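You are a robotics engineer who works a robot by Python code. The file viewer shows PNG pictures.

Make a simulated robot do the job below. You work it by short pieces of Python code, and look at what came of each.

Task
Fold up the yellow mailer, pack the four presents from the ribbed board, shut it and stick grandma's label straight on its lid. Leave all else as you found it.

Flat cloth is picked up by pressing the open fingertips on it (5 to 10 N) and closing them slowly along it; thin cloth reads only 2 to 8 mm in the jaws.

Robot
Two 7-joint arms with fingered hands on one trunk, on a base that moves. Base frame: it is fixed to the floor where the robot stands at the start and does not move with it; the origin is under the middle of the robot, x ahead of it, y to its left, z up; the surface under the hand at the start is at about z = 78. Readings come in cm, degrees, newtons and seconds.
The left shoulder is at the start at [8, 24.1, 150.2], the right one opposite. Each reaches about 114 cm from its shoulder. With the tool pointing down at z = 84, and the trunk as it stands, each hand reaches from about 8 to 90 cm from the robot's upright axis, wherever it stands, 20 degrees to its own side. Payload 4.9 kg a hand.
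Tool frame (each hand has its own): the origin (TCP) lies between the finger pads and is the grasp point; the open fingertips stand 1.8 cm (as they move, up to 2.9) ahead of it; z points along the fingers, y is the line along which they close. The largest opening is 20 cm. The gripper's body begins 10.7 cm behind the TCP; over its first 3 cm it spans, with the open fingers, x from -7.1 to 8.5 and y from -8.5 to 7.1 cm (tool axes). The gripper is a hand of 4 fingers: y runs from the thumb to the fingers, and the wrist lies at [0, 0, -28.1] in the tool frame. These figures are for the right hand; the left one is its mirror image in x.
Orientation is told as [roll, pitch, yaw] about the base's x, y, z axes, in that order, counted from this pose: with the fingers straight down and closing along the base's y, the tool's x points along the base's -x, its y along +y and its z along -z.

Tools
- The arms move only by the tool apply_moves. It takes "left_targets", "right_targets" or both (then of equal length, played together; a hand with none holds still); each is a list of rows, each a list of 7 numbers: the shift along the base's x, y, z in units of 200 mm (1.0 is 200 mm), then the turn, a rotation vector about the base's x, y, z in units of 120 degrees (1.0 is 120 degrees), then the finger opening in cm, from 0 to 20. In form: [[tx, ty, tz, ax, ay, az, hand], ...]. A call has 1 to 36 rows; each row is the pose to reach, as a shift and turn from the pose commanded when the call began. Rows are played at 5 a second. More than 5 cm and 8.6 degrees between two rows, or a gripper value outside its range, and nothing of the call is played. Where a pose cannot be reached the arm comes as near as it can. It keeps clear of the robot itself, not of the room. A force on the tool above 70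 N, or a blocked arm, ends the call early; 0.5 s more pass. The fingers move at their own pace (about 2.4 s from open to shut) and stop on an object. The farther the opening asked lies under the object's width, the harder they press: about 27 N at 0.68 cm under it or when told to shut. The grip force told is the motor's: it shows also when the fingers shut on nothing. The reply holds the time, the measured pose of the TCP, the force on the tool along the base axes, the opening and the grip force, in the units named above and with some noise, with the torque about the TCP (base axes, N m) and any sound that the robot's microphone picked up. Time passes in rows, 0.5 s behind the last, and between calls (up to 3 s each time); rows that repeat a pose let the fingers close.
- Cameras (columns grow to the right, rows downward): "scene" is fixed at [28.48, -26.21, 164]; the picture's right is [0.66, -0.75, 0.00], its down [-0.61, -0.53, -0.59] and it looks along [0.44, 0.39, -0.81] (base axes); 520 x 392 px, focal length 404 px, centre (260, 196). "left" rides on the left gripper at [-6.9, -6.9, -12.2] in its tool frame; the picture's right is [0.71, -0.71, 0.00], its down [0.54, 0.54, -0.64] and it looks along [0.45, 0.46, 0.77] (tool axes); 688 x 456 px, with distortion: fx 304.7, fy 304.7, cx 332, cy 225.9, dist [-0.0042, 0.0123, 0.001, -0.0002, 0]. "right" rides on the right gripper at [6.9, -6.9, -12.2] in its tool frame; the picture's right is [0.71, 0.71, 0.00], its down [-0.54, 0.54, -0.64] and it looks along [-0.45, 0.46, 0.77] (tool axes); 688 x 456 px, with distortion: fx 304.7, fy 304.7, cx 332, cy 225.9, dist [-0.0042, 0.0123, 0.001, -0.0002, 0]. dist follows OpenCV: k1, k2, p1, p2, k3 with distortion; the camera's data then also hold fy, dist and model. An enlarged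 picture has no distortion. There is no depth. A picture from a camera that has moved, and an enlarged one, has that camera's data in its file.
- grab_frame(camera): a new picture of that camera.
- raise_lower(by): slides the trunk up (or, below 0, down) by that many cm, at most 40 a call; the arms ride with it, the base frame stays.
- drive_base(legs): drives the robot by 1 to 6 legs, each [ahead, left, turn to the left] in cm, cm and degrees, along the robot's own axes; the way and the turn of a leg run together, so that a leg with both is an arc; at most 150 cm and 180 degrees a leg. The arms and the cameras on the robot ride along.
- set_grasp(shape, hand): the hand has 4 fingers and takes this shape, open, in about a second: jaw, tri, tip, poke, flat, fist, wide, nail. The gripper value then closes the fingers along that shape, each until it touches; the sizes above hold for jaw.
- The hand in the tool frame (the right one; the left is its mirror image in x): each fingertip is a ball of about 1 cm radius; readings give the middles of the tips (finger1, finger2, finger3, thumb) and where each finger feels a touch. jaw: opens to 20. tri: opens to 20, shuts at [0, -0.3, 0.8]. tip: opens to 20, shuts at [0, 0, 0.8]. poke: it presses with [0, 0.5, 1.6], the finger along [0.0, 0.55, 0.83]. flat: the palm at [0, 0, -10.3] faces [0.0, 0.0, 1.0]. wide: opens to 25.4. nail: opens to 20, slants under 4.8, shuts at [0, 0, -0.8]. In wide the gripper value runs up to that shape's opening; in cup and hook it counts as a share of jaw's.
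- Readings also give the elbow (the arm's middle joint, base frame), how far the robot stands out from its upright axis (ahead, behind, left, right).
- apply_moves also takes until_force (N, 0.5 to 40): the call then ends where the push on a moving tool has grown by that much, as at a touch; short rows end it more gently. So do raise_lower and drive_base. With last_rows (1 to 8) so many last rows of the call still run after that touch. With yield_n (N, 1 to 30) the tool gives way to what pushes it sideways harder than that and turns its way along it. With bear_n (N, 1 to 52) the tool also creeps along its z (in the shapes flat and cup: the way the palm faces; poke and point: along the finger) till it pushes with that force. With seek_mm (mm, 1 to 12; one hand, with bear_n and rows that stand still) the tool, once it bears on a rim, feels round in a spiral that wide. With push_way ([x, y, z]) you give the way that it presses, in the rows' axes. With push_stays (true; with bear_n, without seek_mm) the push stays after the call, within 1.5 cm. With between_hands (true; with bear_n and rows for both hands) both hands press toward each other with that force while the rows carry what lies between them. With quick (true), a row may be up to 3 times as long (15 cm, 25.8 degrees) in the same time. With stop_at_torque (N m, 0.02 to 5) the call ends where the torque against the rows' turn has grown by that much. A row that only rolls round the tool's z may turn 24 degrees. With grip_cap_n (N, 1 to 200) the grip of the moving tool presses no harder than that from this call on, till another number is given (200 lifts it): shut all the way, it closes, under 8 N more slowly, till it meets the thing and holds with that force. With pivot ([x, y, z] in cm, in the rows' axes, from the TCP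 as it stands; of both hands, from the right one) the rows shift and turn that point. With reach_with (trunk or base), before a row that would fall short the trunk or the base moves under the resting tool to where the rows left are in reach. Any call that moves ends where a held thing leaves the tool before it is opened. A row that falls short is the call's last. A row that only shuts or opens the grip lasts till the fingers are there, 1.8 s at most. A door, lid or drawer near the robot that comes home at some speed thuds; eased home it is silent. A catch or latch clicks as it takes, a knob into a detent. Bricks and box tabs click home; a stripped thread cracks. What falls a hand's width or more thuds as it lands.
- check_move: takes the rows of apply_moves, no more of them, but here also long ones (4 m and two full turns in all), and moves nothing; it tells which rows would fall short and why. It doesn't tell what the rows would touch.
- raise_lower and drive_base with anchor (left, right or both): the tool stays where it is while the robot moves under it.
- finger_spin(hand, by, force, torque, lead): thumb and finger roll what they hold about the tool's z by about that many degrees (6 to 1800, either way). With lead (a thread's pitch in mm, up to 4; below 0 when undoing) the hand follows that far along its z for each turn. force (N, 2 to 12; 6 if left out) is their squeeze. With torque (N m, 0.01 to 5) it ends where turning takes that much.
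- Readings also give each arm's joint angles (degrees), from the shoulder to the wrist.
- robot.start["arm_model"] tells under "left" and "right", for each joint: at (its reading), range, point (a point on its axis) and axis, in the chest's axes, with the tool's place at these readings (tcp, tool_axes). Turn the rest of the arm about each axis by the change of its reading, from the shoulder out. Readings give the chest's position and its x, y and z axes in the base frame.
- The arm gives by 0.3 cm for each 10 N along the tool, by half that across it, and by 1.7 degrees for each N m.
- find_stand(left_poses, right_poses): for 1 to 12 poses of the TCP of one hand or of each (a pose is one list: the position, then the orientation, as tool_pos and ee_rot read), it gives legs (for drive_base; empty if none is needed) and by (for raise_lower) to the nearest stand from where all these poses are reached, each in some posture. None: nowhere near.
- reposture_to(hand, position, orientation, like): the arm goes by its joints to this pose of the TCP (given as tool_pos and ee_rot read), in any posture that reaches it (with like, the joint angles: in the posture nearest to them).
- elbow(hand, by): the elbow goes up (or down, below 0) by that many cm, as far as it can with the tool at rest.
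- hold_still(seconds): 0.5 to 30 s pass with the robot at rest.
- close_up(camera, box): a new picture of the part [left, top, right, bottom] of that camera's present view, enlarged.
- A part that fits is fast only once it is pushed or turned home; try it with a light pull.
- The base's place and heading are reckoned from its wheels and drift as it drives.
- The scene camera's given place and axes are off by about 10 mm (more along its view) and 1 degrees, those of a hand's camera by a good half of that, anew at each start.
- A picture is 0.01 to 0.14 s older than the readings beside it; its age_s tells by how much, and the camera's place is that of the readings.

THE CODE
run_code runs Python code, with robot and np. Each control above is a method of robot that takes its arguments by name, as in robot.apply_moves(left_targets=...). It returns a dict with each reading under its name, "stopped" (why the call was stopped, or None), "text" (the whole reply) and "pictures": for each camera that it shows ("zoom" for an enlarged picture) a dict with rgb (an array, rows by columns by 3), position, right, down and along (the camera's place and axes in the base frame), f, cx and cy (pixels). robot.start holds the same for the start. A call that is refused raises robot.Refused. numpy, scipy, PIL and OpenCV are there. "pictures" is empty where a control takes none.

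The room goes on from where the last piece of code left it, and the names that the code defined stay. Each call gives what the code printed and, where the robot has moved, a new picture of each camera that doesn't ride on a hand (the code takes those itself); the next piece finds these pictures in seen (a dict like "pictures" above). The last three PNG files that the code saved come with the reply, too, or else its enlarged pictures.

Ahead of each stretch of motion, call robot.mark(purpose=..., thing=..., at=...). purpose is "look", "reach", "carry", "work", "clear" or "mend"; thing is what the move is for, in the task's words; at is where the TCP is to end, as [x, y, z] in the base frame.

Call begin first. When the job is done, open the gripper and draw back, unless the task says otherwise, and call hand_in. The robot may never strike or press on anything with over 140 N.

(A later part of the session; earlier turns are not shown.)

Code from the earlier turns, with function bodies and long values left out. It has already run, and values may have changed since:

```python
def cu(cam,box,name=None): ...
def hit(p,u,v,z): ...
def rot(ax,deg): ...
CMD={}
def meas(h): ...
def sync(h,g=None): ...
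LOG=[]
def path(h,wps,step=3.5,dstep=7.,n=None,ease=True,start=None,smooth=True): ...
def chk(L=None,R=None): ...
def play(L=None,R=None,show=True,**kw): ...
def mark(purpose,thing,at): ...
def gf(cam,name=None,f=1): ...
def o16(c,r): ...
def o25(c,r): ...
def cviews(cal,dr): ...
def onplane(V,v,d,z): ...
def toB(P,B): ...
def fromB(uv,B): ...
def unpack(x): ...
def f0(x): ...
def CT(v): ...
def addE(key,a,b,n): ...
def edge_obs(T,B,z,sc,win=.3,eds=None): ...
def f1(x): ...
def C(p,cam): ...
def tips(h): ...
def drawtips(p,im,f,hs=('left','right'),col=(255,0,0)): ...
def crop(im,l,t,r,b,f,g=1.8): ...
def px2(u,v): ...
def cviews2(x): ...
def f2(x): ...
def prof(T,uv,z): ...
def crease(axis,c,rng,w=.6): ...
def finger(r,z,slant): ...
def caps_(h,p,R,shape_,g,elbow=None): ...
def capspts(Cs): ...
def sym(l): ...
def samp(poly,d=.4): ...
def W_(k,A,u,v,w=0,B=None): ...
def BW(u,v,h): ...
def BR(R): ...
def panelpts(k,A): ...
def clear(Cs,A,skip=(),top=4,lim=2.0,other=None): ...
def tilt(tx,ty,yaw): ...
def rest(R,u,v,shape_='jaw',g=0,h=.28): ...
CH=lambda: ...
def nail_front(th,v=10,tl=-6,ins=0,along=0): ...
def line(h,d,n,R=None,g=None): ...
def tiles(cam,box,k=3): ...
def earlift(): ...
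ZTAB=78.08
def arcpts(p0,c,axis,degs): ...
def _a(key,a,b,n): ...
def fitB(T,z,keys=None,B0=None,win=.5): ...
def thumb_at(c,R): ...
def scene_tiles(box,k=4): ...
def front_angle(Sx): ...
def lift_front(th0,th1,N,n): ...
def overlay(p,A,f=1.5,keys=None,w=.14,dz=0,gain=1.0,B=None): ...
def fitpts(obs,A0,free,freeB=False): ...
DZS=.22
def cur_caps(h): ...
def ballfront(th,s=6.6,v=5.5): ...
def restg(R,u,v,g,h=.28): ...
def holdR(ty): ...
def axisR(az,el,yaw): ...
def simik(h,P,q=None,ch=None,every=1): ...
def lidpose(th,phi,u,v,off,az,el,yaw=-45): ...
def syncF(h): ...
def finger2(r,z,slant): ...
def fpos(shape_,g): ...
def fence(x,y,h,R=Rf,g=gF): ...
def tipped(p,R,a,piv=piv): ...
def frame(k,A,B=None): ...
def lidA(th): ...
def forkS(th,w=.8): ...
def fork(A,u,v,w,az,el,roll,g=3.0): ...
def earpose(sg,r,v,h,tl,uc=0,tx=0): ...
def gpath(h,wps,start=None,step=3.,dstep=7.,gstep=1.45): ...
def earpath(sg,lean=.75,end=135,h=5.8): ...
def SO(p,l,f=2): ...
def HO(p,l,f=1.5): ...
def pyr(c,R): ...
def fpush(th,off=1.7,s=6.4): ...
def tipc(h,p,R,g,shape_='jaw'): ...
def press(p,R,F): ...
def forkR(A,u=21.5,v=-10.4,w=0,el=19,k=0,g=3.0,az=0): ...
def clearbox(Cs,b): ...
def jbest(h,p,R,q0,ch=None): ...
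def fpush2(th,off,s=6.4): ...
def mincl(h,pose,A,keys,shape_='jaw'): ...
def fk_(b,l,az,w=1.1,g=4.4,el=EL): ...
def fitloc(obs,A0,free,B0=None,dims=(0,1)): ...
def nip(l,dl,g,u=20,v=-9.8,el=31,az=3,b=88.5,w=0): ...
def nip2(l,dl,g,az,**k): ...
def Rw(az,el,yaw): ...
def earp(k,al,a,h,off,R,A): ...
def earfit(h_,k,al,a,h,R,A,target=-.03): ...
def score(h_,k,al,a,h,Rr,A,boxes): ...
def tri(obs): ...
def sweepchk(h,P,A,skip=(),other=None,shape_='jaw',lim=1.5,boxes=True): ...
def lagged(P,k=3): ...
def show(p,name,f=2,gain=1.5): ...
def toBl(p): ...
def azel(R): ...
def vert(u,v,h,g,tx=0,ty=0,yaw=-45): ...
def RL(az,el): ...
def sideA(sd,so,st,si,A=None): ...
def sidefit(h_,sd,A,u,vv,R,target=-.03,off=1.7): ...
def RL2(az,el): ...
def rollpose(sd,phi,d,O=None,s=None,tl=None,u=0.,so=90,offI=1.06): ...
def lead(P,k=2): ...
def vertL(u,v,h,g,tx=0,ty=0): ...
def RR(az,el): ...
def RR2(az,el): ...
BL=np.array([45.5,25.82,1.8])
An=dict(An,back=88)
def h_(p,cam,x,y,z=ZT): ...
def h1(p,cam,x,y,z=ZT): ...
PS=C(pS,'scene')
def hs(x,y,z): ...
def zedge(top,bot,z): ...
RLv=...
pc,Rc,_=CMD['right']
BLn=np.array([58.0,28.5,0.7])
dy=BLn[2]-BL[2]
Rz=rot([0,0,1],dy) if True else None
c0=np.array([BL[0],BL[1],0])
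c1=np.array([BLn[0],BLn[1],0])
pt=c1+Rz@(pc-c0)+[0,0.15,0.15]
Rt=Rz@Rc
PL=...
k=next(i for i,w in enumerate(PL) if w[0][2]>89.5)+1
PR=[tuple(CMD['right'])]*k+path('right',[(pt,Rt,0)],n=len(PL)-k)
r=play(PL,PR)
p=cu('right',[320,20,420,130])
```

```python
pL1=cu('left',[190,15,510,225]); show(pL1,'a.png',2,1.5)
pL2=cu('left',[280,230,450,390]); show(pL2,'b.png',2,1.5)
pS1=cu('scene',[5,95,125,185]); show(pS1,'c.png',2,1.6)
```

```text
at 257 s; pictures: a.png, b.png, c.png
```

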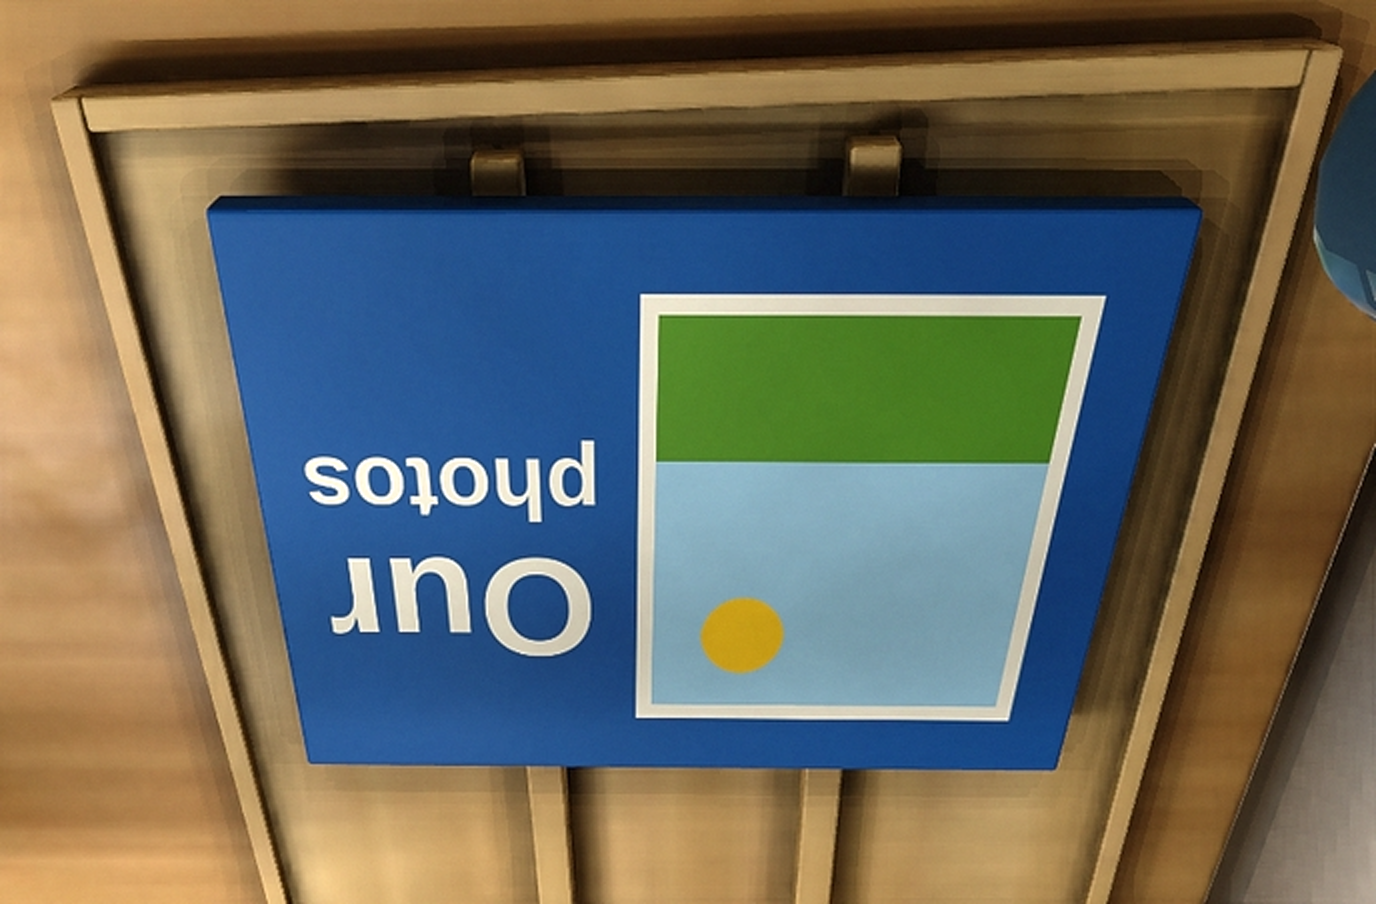

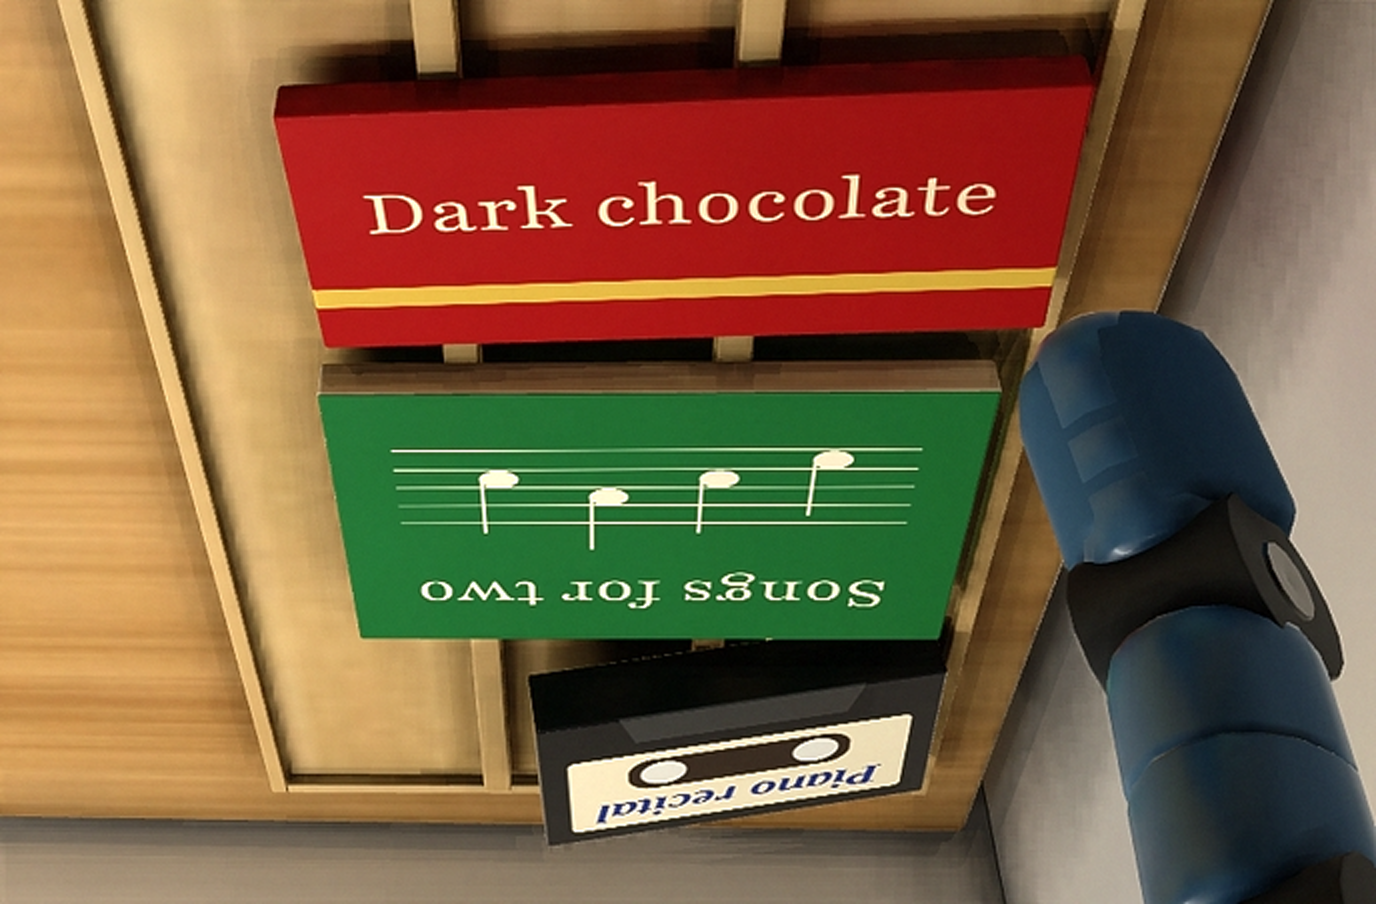

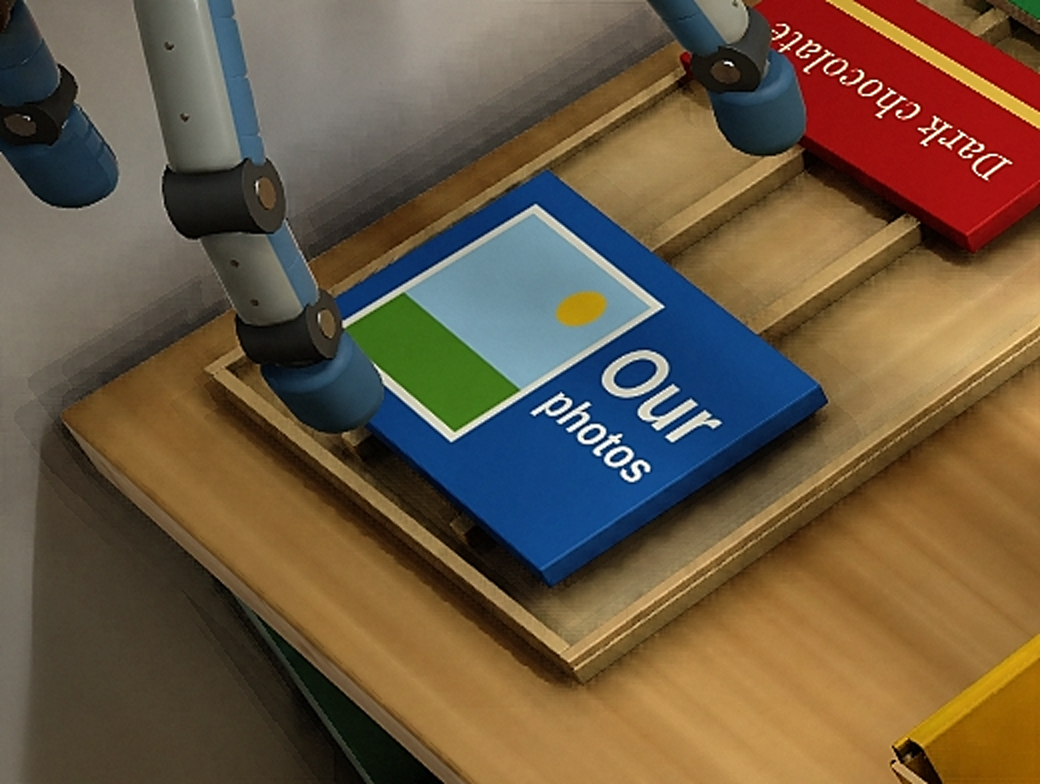

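```python
L1=C(pL1,'left'); L2=C(pL2,'left'); S1=C(pS1,'scene')
def T2(a,pa,b,pb): X,e=tri([(a,(pa[0]/2,pa[1]/2),0),(b,(pb[0]/2,pb[1]/2),DZS)]); return X.round(2),e
print('photo near-right',T2(L1,(207,211),S1,(548,568)))
print('photo far-right',T2(L1,(309,763),S1,(822,385)))
print('photo far-left',T2(L1,(1056,768),S1,(549,170)))
print('photo sun',T2(L1,(742,636),S1,(582,309)))
print('photo frame',T2(L1,(640,294),S1,(452,442)),T2(L1,(636,718),S1,(664,306)),T2(L1,(1009,721),S1,(536,204)))
print('rim corner',T2(L1,(52,98),S1,(573,661)),T2(L1,(1341,46),S1,(205,369)))
print('rib ends',T2(L1,(472,153),S1,(467,531)),T2(L1,(850,141),S1,(355,443)))
print('choc',T2(L2,(275,118),S1,(968,235)),T2(L2,(1094,85),PS,(163,437)),T2(L2,(1046,325),PS,(285,352)),T2(L2,(326,347),PS,(516,488)))
print('song',T2(L2,(318,395),PS,(553,472)),T2(L2,(1000,391),PS,(336,331)),T2(L2,(940,638),PS,(509,219)),T2(L2,(361,637),PS,(730,347)))
print('cass',T2(L2,(535,733),PS,(688,256)),T2(L2,(946,671),PS,(537,199)),T2(L2,(922,790),PS,(645,131)),T2(L2,(549,845),PS,(796,185)))
hl=lambda p,x,y,z: hit(p,x/2,y/2,z).round(2)
print('photo',[hl(L1,*q,80.6) for q in [(207,211),(1202,209),(1056,768),(309,763)]])
print('ribs',[hl(L1,*q,79.8) for q in [(472,153),(522,153),(850,141),(900,141),(529,770),(565,770),(806,772),(841,772)]])
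print('ribs2',[hl(L2,*q,79.8) for q in [(416,60),(457,60),(740,50),(781,50),(446,352),(479,352),(718,348),(752,348),(485,780),(505,780)]])
```

```text
photo near-right (array([48.11, 60.03, 80.26]), [0.01, 0.01])
photo far-right (array([58.5 , 60.02, 80.39]), [0.14, 0.14])
photo far-left (array([58.6 , 75.72, 80.24]), [0.16, 0.16])
photo sun (array([55.46, 68.97, 80.35]), [0.16, 0.16])
photo frame (array([49.25, 66.95, 80.31]), [0.1, 0.1]) (array([57.27, 66.91, 80.47]), [0.17, 0.17]) (array([57.34, 74.48, 80.37]), [0.19, 0.19])
rim corner (array([46.75, 57.48, 78.99]), [0.01, 0.01]) (array([46.13, 77.93, 78.65]), [0.04, 0.04])
rib ends (array([47.51, 64.23, 79.39]), [0.03, 0.03]) (array([47.32, 70.28, 79.42]), [0.01, 0.01])
choc (array([65.89, 62.07, 80.45]), [0.19, 0.19]) (array([64.87, 77.09, 80.38]), [0.24, 0.24]) (array([71.68, 77.53, 80.55]), [0.21, 0.21]) (array([72.76, 62.53, 80.51]), [0.2, 0.2])
song (array([74.5 , 62.21, 80.46]), [0.23, 0.23]) (array([74.08, 77.04, 80.49]), [0.2, 0.2]) (array([84.21, 77.3 , 80.69]), [0.22, 0.22]) (array([84.92, 62.55, 80.54]), [0.19, 0.19])
cass (array([86.77, 67.07, 82.13]), [0.16, 0.16]) (array([86.19, 77.78, 80.5 ]), [0.25, 0.25]) (array([93.09, 78.17, 80.45]), [0.32, 0.32]) (array([93.65, 67.48, 82.  ]), [0.23, 0.23])
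photo [array([48.04, 60.13, 80.6 ]), array([48.05, 75.67, 80.6 ]), array([58.55, 75.67, 80.6 ]), array([58.52, 60.09, 80.6 ])]
ribs [array([47.4 , 64.28, 79.8 ]), array([47.4 , 65.07, 79.8 ]), array([47.25, 70.23, 79.8 ]), array([47.25, 71.01, 79.8 ]), array([59.22, 64.63, 79.8 ]), array([59.22, 65.41, 79.8 ]), array([59.24, 70.63, 79.8 ]), array([59.23, 71.38, 79.8 ])]
ribs2 [array([65.24, 64.76, 79.8 ]), array([65.23, 65.53, 79.8 ]), array([64.91, 70.8 , 79.8 ]), array([64.9 , 71.56, 79.8 ]), array([74.14, 65.09, 79.8 ]), array([74.12, 65.82, 79.8 ]), array([73.89, 71.08, 79.8 ]), array([73.87, 71.82, 79.8 ]), array([95.02, 65.69, 79.8 ]), array([95.  , 66.29, 79.8 ])]
at 257 s; pictures: none, as the robot has not moved
```

```python
sync('right'); sync('left',18); pr0=CMD['right'][0].copy(); Rr=BR(tilt(0,0,-45))
PR=[(pr0,Rr,10)]*4+path('right',[(pr0+[0,0,5.5],Rr,10),(BW(-.3,-10.8,11.0),Rr,9),(BW(-.5,-5,12),Rr,8.5),(BW(-.5,4,12),Rr,8.5)],start=(pr0,Rr,10))
PL=path('left',[(np.array([53.3,67.87,84.0]),RLv,17.6)],n=len(PR))
sweepchk('right',PR,sideA('R',90,90,90),skip=('floor','table'),other=PL,lim=1.0)
print(chk(PL,PR)['stopped'])
```

```text
0 [58.1 16.2 80.4] [  0.   0. -44.] 10.0 [(0.7, 'p1', 'back'), (0.7, 'p1', 'lid'), (0.9, 'm1', 'back')] 
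   1 [58.1 16.2 80.4] [  0.   0. -44.] 10.0 [(0.7, 'p1', 'back'), (0.7, 'p1', 'lid'), (0.9, 'm1', 'back')] 
   2 [58.1 16.2 80.4] [  0.   0. -44.] 10.0 [(0.7, 'p1', 'back'), (0.7, 'p1', 'lid'), (0.9, 'm1', 'back')] 
   3 [58.1 16.2 80.4] [  0.   0. -44.] 10.0 [(0.7, 'p1', 'back'), (0.7, 'p1', 'lid'), (0.9, 'm1', 'back')] 
   4 [58.1 16.2 82.7] [  0.   0. -44.] 10.0 [(0.8, 'p1', 'lid'), (0.9, 'm1', 'lid')] 
   5 [58.1 16.2 85.1] [  0.   0. -44.] 10.0 [(0.9, 'p1', 'lid')] 
   6 [58.  16.7 87.9] [  0.   0. -44.] 9.5 [] 
   7 [57.8 18.7 89.5] [  0.   0. -44.] 8.9 [] 
   8 [57.6 22.  90. ] [  0.   0. -44.] 8.6 [] 
   9 [57.5 25.2 90.1] [  0.   0. -44.] 8.5 [] 
   10 [57.5 27.9 90.1] [  0.   0. -44.] 8.5 [] 
   11 [57.5 30.3 90.1] [  0.   0. -44.] 8.5 [] 
   12 [57.5 32.5 90.1] [  0.   0. -44.] 8.5 [] 
check: every row is in reach
left fingertips at the last pose, as now bent (base frame): [[46.2, 60.8, 83.2], [60.3, 60.8, 83.2], [60.3, 75.0, 83.2], [46.2, 75.0, 83.2]]
right fingertips at the last pose, as now bent (base frame): [[55.7, 34.2, 89.8], [59.4, 34.2, 89.7], [58.2, 31.9, 89.6], [56.8, 31.8, 89.6]]
None
at 257 s; pictures: scene
```

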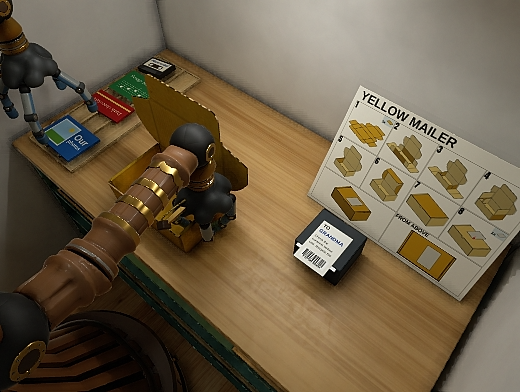

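```python
mark('reach','yellow mailer left side wall (tabs); photo book',BW(-.5,4,12))
r=play(PL,PR)
pr=gf('right'); show(pr,'a.png',2,2.0)
pl=gf('left'); show(pl,'b.png',1.5,1.3)
```

```text
t 260.3 stopped: None | left joints allow a turn about the tool's z of: [170.0, -230.0] / right joints allow a turn about the tool's z of: [180.0, -160.0] / heard: click, click
   L [53.24, 67.94, 84.05] [0.1, 0.0, -134.9] F [0.2, -0.1, -0.5] op 17.69 gf 0.0 q [-21, -7, 37, 97, 4, -91, -61] el [13, 56, 115]
   R [57.24, 32.37, 89.7] [-0.1, 0.1, -44.5] F [0.5, -0.9, -0.1] op 8.43 gf 0.0 q [-25, 6, -8, 92, 1, -98, -12] el [22, 9, 116]
at 260 s; pictures: scene, a.png, b.png
```

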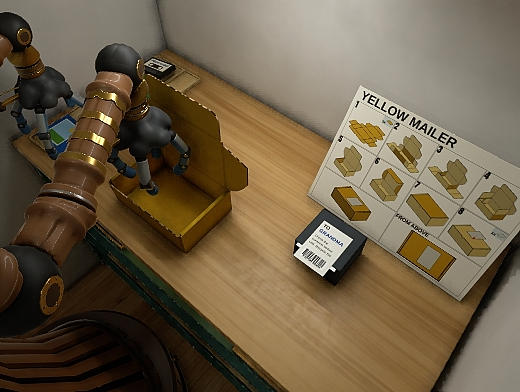

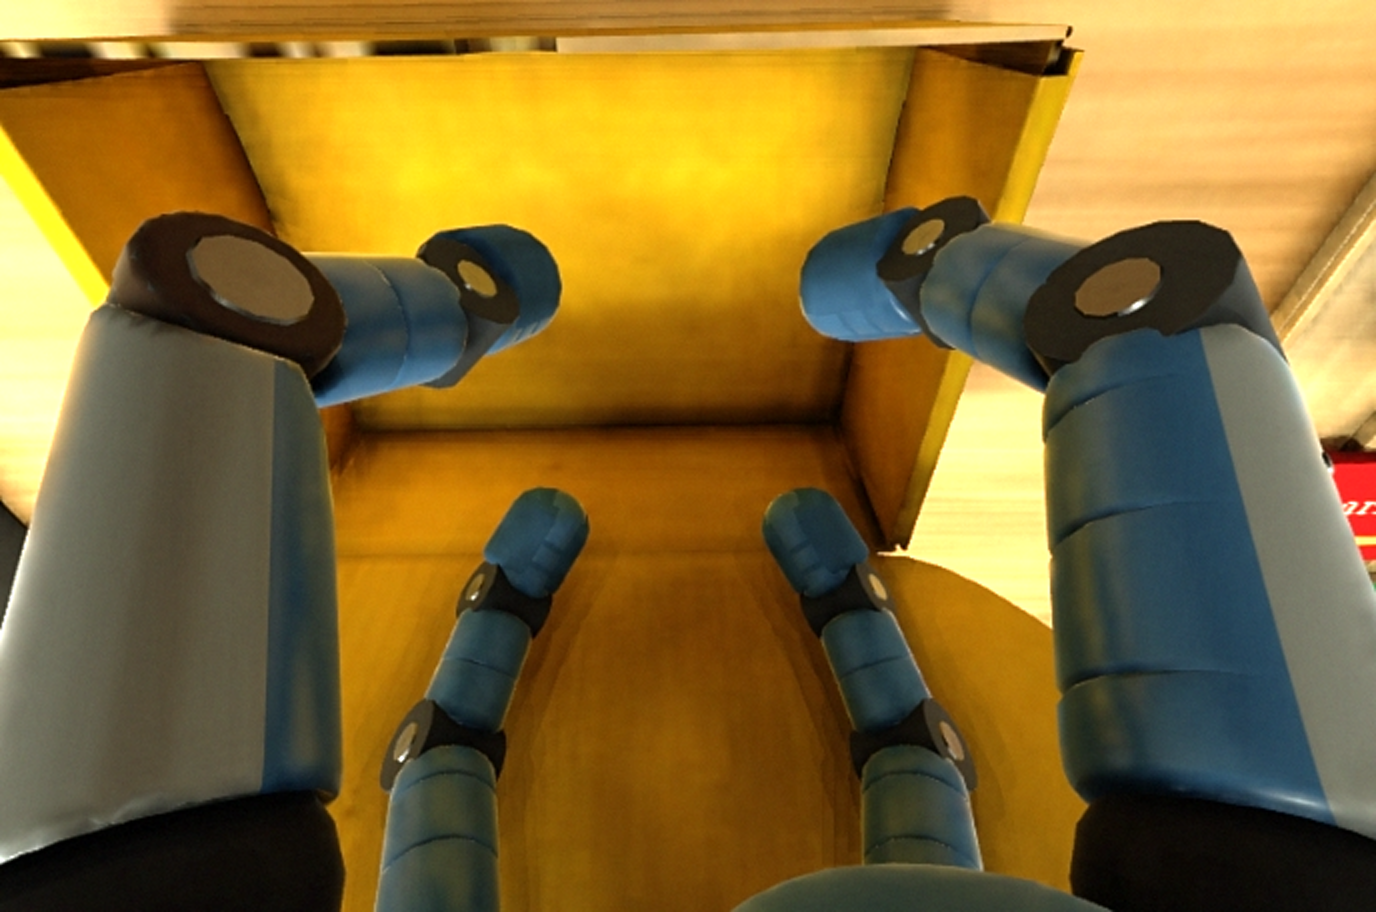

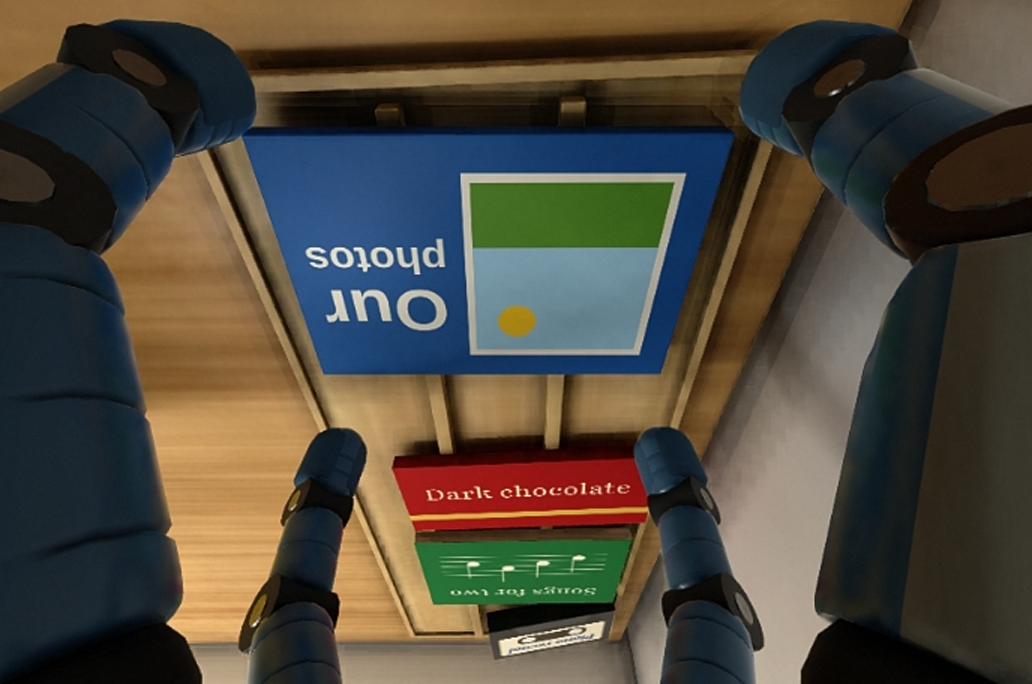

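```python
p1=cu('right',[85,25,165,120]); show(p1,'a.png',1.6,2.6)
p2=cu('right',[420,18,500,113]); show(p2,'b.png',1.6,2.2)
p3=cu('right',[490,5,560,55]); show(p3,'c.png',1.6,2.0)
```

```text
at 260 s; pictures: a.png, b.png, c.png
```

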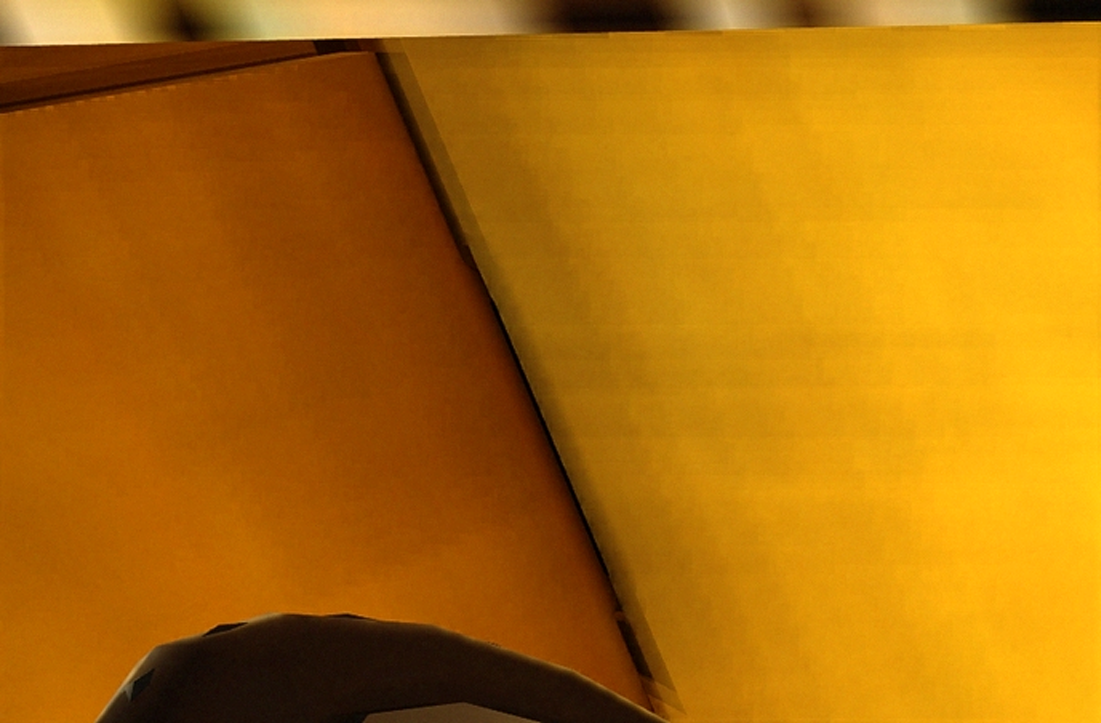

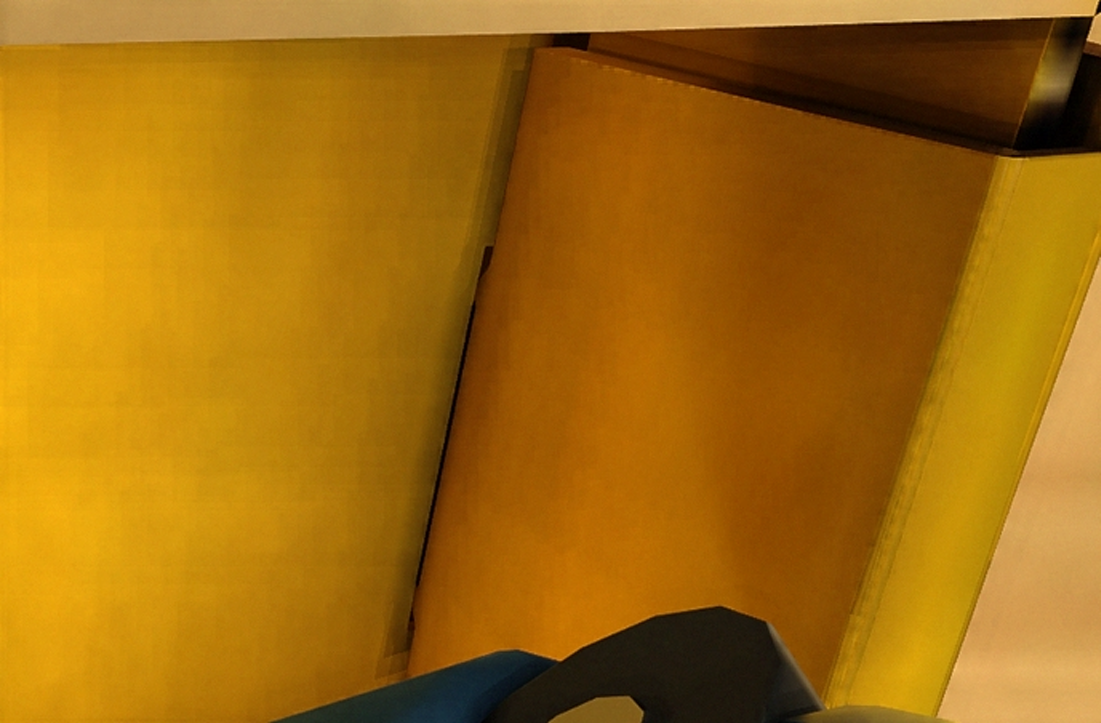

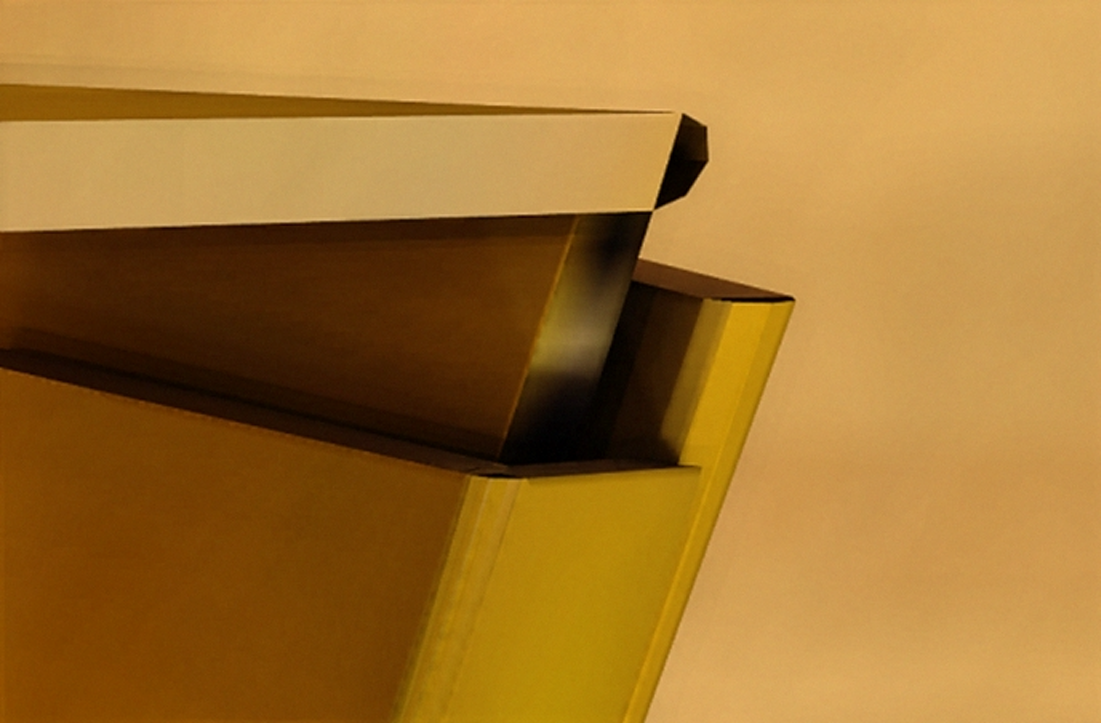

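```python
p4=cu('scene',[105,150,185,215]); show(p4,'a.png',2,2.6)
p5=cu('scene',[170,185,245,260]); show(p5,'b.png',2,2.6)
p6=cu('right',[400,160,470,230]); show(p6,'c.png',1.6,3.5)
```

```text
at 260 s; pictures: a.png, b.png, c.png
```

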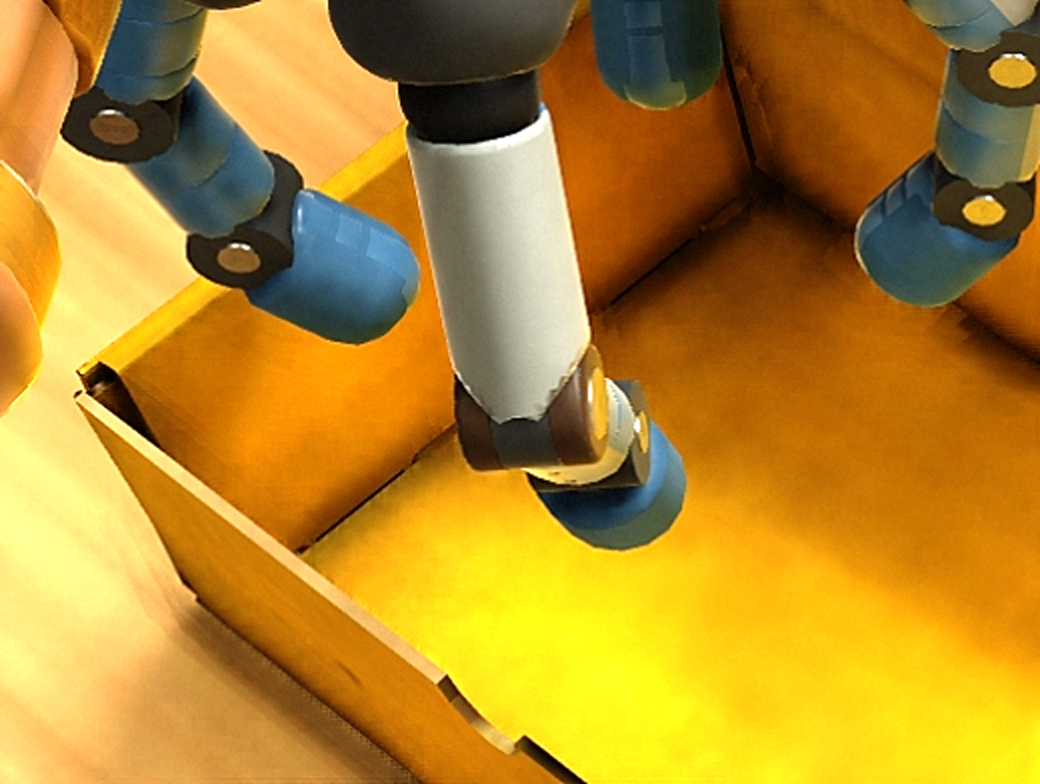

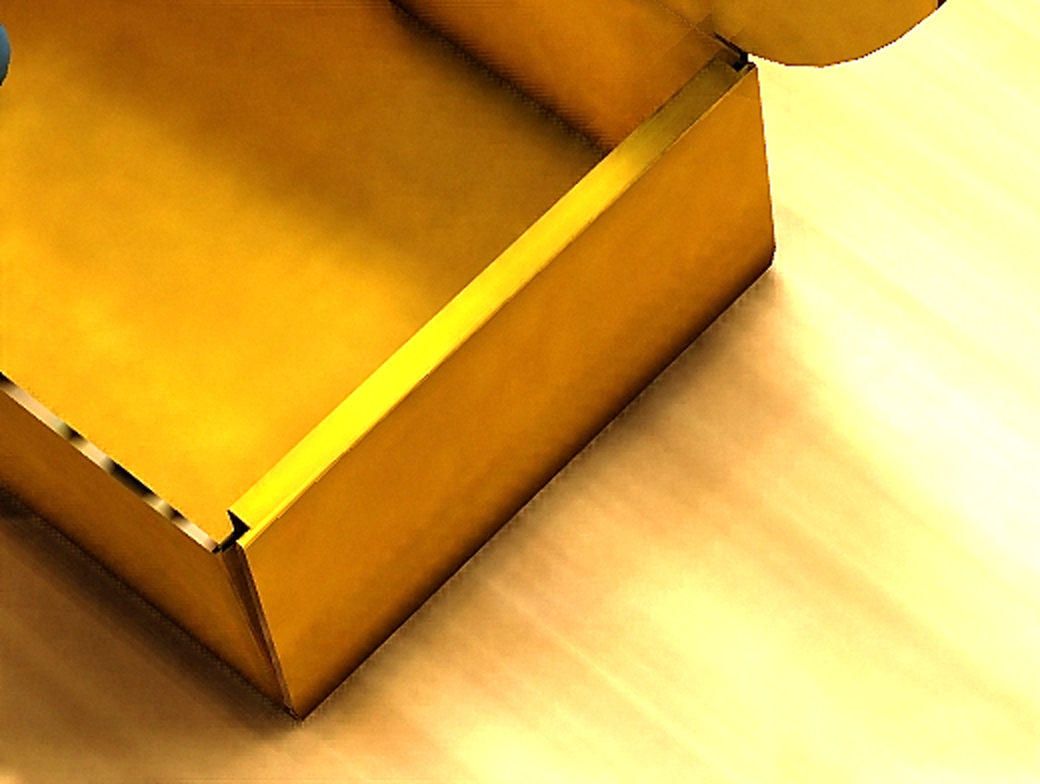

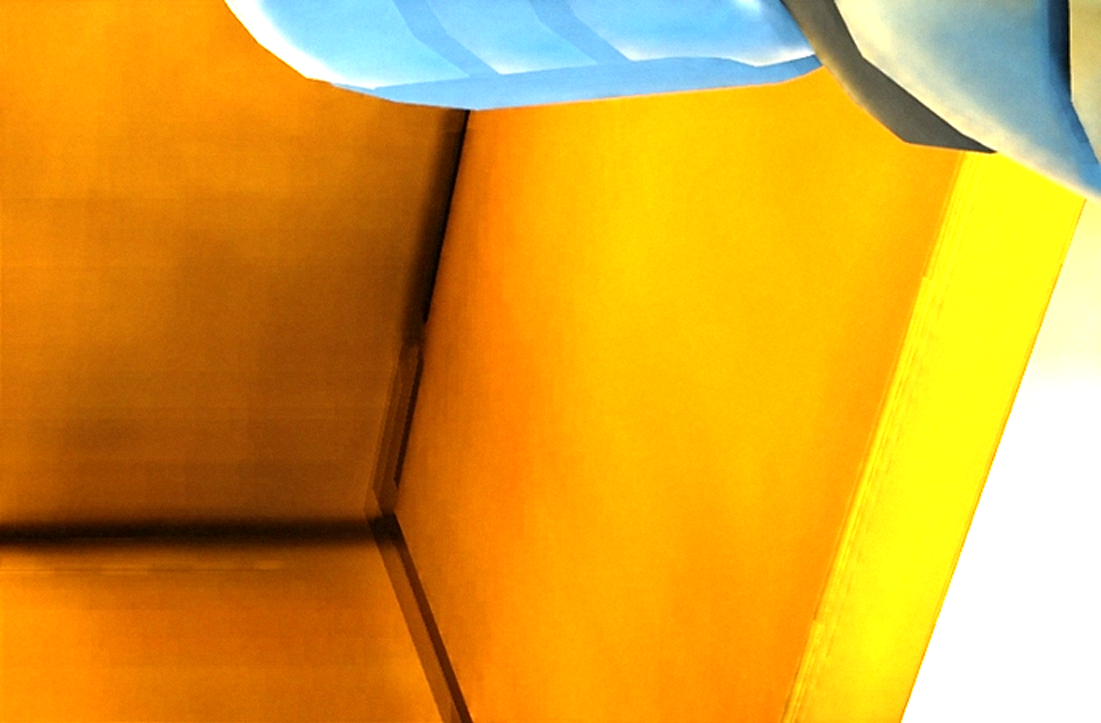

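```python
for i,l in list(enumerate(LOG))[-26:]:
    try: print(i,l['clock'],'L',np.round(l['left_tool_pos'],1),np.round(l['left_ft_force']),l['left_opening'],'R',np.round(l['right_tool_pos'],1),np.round(l['right_ft_force']),l['right_opening'],l.get('heard',''))
    except Exception as e: print(i,'?',e)
```

```text
69 183.9 L [37.1 51.1 82.8] [-0.  0. -0.] 0.0 R [45.7 21.7 80.2] [-4. -1. 27.] 13.65 
70 187.0 L [38.2 52.9 74.6] [1. 0. 1.] 0.0 R [44.9 20.6 80.2] [-4. -1. 28.] 13.64 
71 190.9 L [45.1 39.2 93.2] [1. 2. 0.] 0.0 R [44.9 20.5 80.2] [-6.  1. 29.] 13.68 
72 193.4 L [45.2 37.3 88.7] [0. 2. 2.] 8.93 R [44.9 20.5 80.2] [-7.  1. 29.] 13.7 
73 195.7 L [45.2 36.6 85.4] [1. 5. 6.] 7.21 R [44.9 20.5 80.2] [-6.  1. 28.] 13.71 
74 198.8 L [45.2 37.8 82.9] [ 1. -6. 13.] 5.01 R [44.9 20.6 80.1] [-4.  1. 28.] 13.69 
75 200.1 L [45.2 38.1 82.8] [ 2. -3.  1.] 4.28 R [45.1 20.5 80.2] [-6.  1. 27.] 13.69 
76 201.8 L [45.2 38.1 82.7] [ 0.  1. 21.] 4.3 R [44.9 20.6 80.2] [-5.  2. 28.] 13.69 
77 205.4 L [45.2 38.  82.8] [-3.  1. 21.] 4.32 R [48.3  3.  82.8] [-1.  0.  0.] 0.0 
78 207.8 L [45.3 37.9 84.7] [-0.  0.  1.] 4.9 R [48.3  3.  82.8] [ 0. -0.  0.] 0.0 
79 211.2 L [45.1 30.1 80.4] [1. 1. 1.] 6.99 R [57.6  8.3 82.7] [ 1.  1. -1.] 0.0 
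80 212.9 L [45.  30.3 79.9] [-6.  4. 24.] 6.85 R [57.5  8.3 82.7] [-0.  0.  0.] 0.0 
81 215.0 L [45.1 30.2 79.9] [-3.  5. 28.] 6.99 R [49.3 10.  82.2] [ 1. -1.  0.] 0.0 
82 218.8 L [45.1 30.2 79.9] [-3.  5. 28.] 6.99 R [46.6  6.8 82.7] [ 0. -0.  1.] 0.0 
83 223.3 L [45.1 30.2 79.9] [-2.  4. 29.] 6.99 R [41.5  9.9 82.3] [ 0. -1.  1.] 0.0 
84 227.5 L [45.1 30.2 80. ] [-4.  3. 29.] 6.99 R [37.9  1.1 83.1] [ 1. -0. -1.] 0.0 
85 233.8 L [45.2 30.2 80. ] [-2.  3. 29.] 7.0 R [45.4 12.8 92.9] [ 1. -2. -0.] 0.0 
86 236.2 L [45.2 30.2 80. ] [-2.  2. 28.] 7.0 R [45.9 14.7 88.4] [-0. -0.  4.] 9.14 
87 238.4 L [45.2 30.2 80. ] [-2.  1. 28.] 7.0 R [45.7 15.3 85.1] [-0. -1.  2.] 7.05 
88 243.0 L [45.2 30.2 80. ] [-3.  1. 28.] 7.03 R [45.8 14.2 82.7] [2. 6. 0.] 5.73 
89 244.3 L [45.2 30.1 80. ] [-4.  0. 27.] 7.03 R [45.8 14.1 82.9] [ 0.  5. -6.] 5.55 
90 246.8 L [45.2 30.1 80. ] [-2.  1. 28.] 7.03 R [45.8 14.5 80.5] [-0.  0.  1.] 9.94 
91 250.9 L [45.2 30.1 80. ] [-2.  3. 28.] 7.04 R [45.7 13.4 80.2] [  2. -12.   0.] 4.29 
92 252.6 L [45.2 30.1 80. ] [-3.  1. 28.] 7.04 R [45.9 13.1 80.1] [ 0. -3.  2.] 3.67 
93 257.1 L [52.6 66.4 91.7] [-0.  0.  0.] 17.89 R [58.1 16.2 80.4] [0. 1. 2.] 2.92 click, click
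94 260.3 L [53.2 67.9 84. ] [ 0. -0. -0.] 17.69 R [57.2 32.4 89.7] [ 0. -1. -0.] 8.43 click, click
at 260 s; pictures: none, as the robot has not moved
```

```python
S4=C(p4,'scene'); S5=C(p5,'scene')
f=lambda p,x,y,h: np.round(toBl(hit(p,x/2,y/2,ZTAB+h+DZS)-[0,0,DZS]),2)
print('RF bot',f(S5,299,718,0),'RB bot',f(S5,775,256,0),'LF bot',f(S4,183,584,0.1))
print('RF top outer',f(S5,243,543,8.1),'RB top outer',f(S5,755,66,8.1),'LF top outer',f(S4,79,372,8.1),'front wall top L',f(S4,76,393,7.92),'front top R',f(S5,218,550,7.92))
g_=lambda p,x,y,h,s=1.6: np.round(toBl(hit(C(p,'right'),x/s,y/s,ZTAB+h)),2)
print('right foot',g_(p1,490,295,.28),g_(p1,612,580,.28),'left foot',g_(p2,474,303,.28),g_(p2,416,585,.28),'LB corner',g_(p6,375,520,.28),g_(p6,5,535,.28))
print('front top L',g_(p3,678,113,7.92),g_(p3,0,122,7.92),'outer roll',g_(p3,793,298,8.1))
```

```text
RF bot [ -8.06 -12.15   0.  ] RB bot [  8.02 -11.89   0.  ] LF bot [-8.47 13.04  0.1 ]
RF top outer [ -8.16 -12.34   8.1 ] RB top outer [  7.81 -12.12   8.1 ] LF top outer [-8.65 12.42  8.1 ] front wall top L [-8.97 12.19  7.92] front top R [ -8.56 -11.96   7.92]
right foot [ -5.5  -11.63   0.28] [ -2.95 -11.57   0.28] left foot [-5.85 11.59  0.28] [-3.39 11.63  0.28] LB corner [ 7.35 11.73  0.28] [7.52 8.27 0.28]
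front top L [-9.02 12.14  7.92] [-9.01 10.11  7.92] outer roll [-8.58 12.58  8.1 ]
at 260 s; pictures: none, as the robot has not moved
```

```python
BL[:]=[57.77,28.63,1.7]; An.update(sideA('R',90,88,92)); An['front']=86.5; An['back']=89
pL3=cu('left',[150,30,510,270]); L3=C(pL3,'left'); show(pL3,'a.png',2,1.5)
pL4=cu('left',[250,285,470,445]); L4=C(pL4,'left'); show(pL4,'b.png',2,1.5)
```

```text
at 260 s; pictures: a.png, b.png
```

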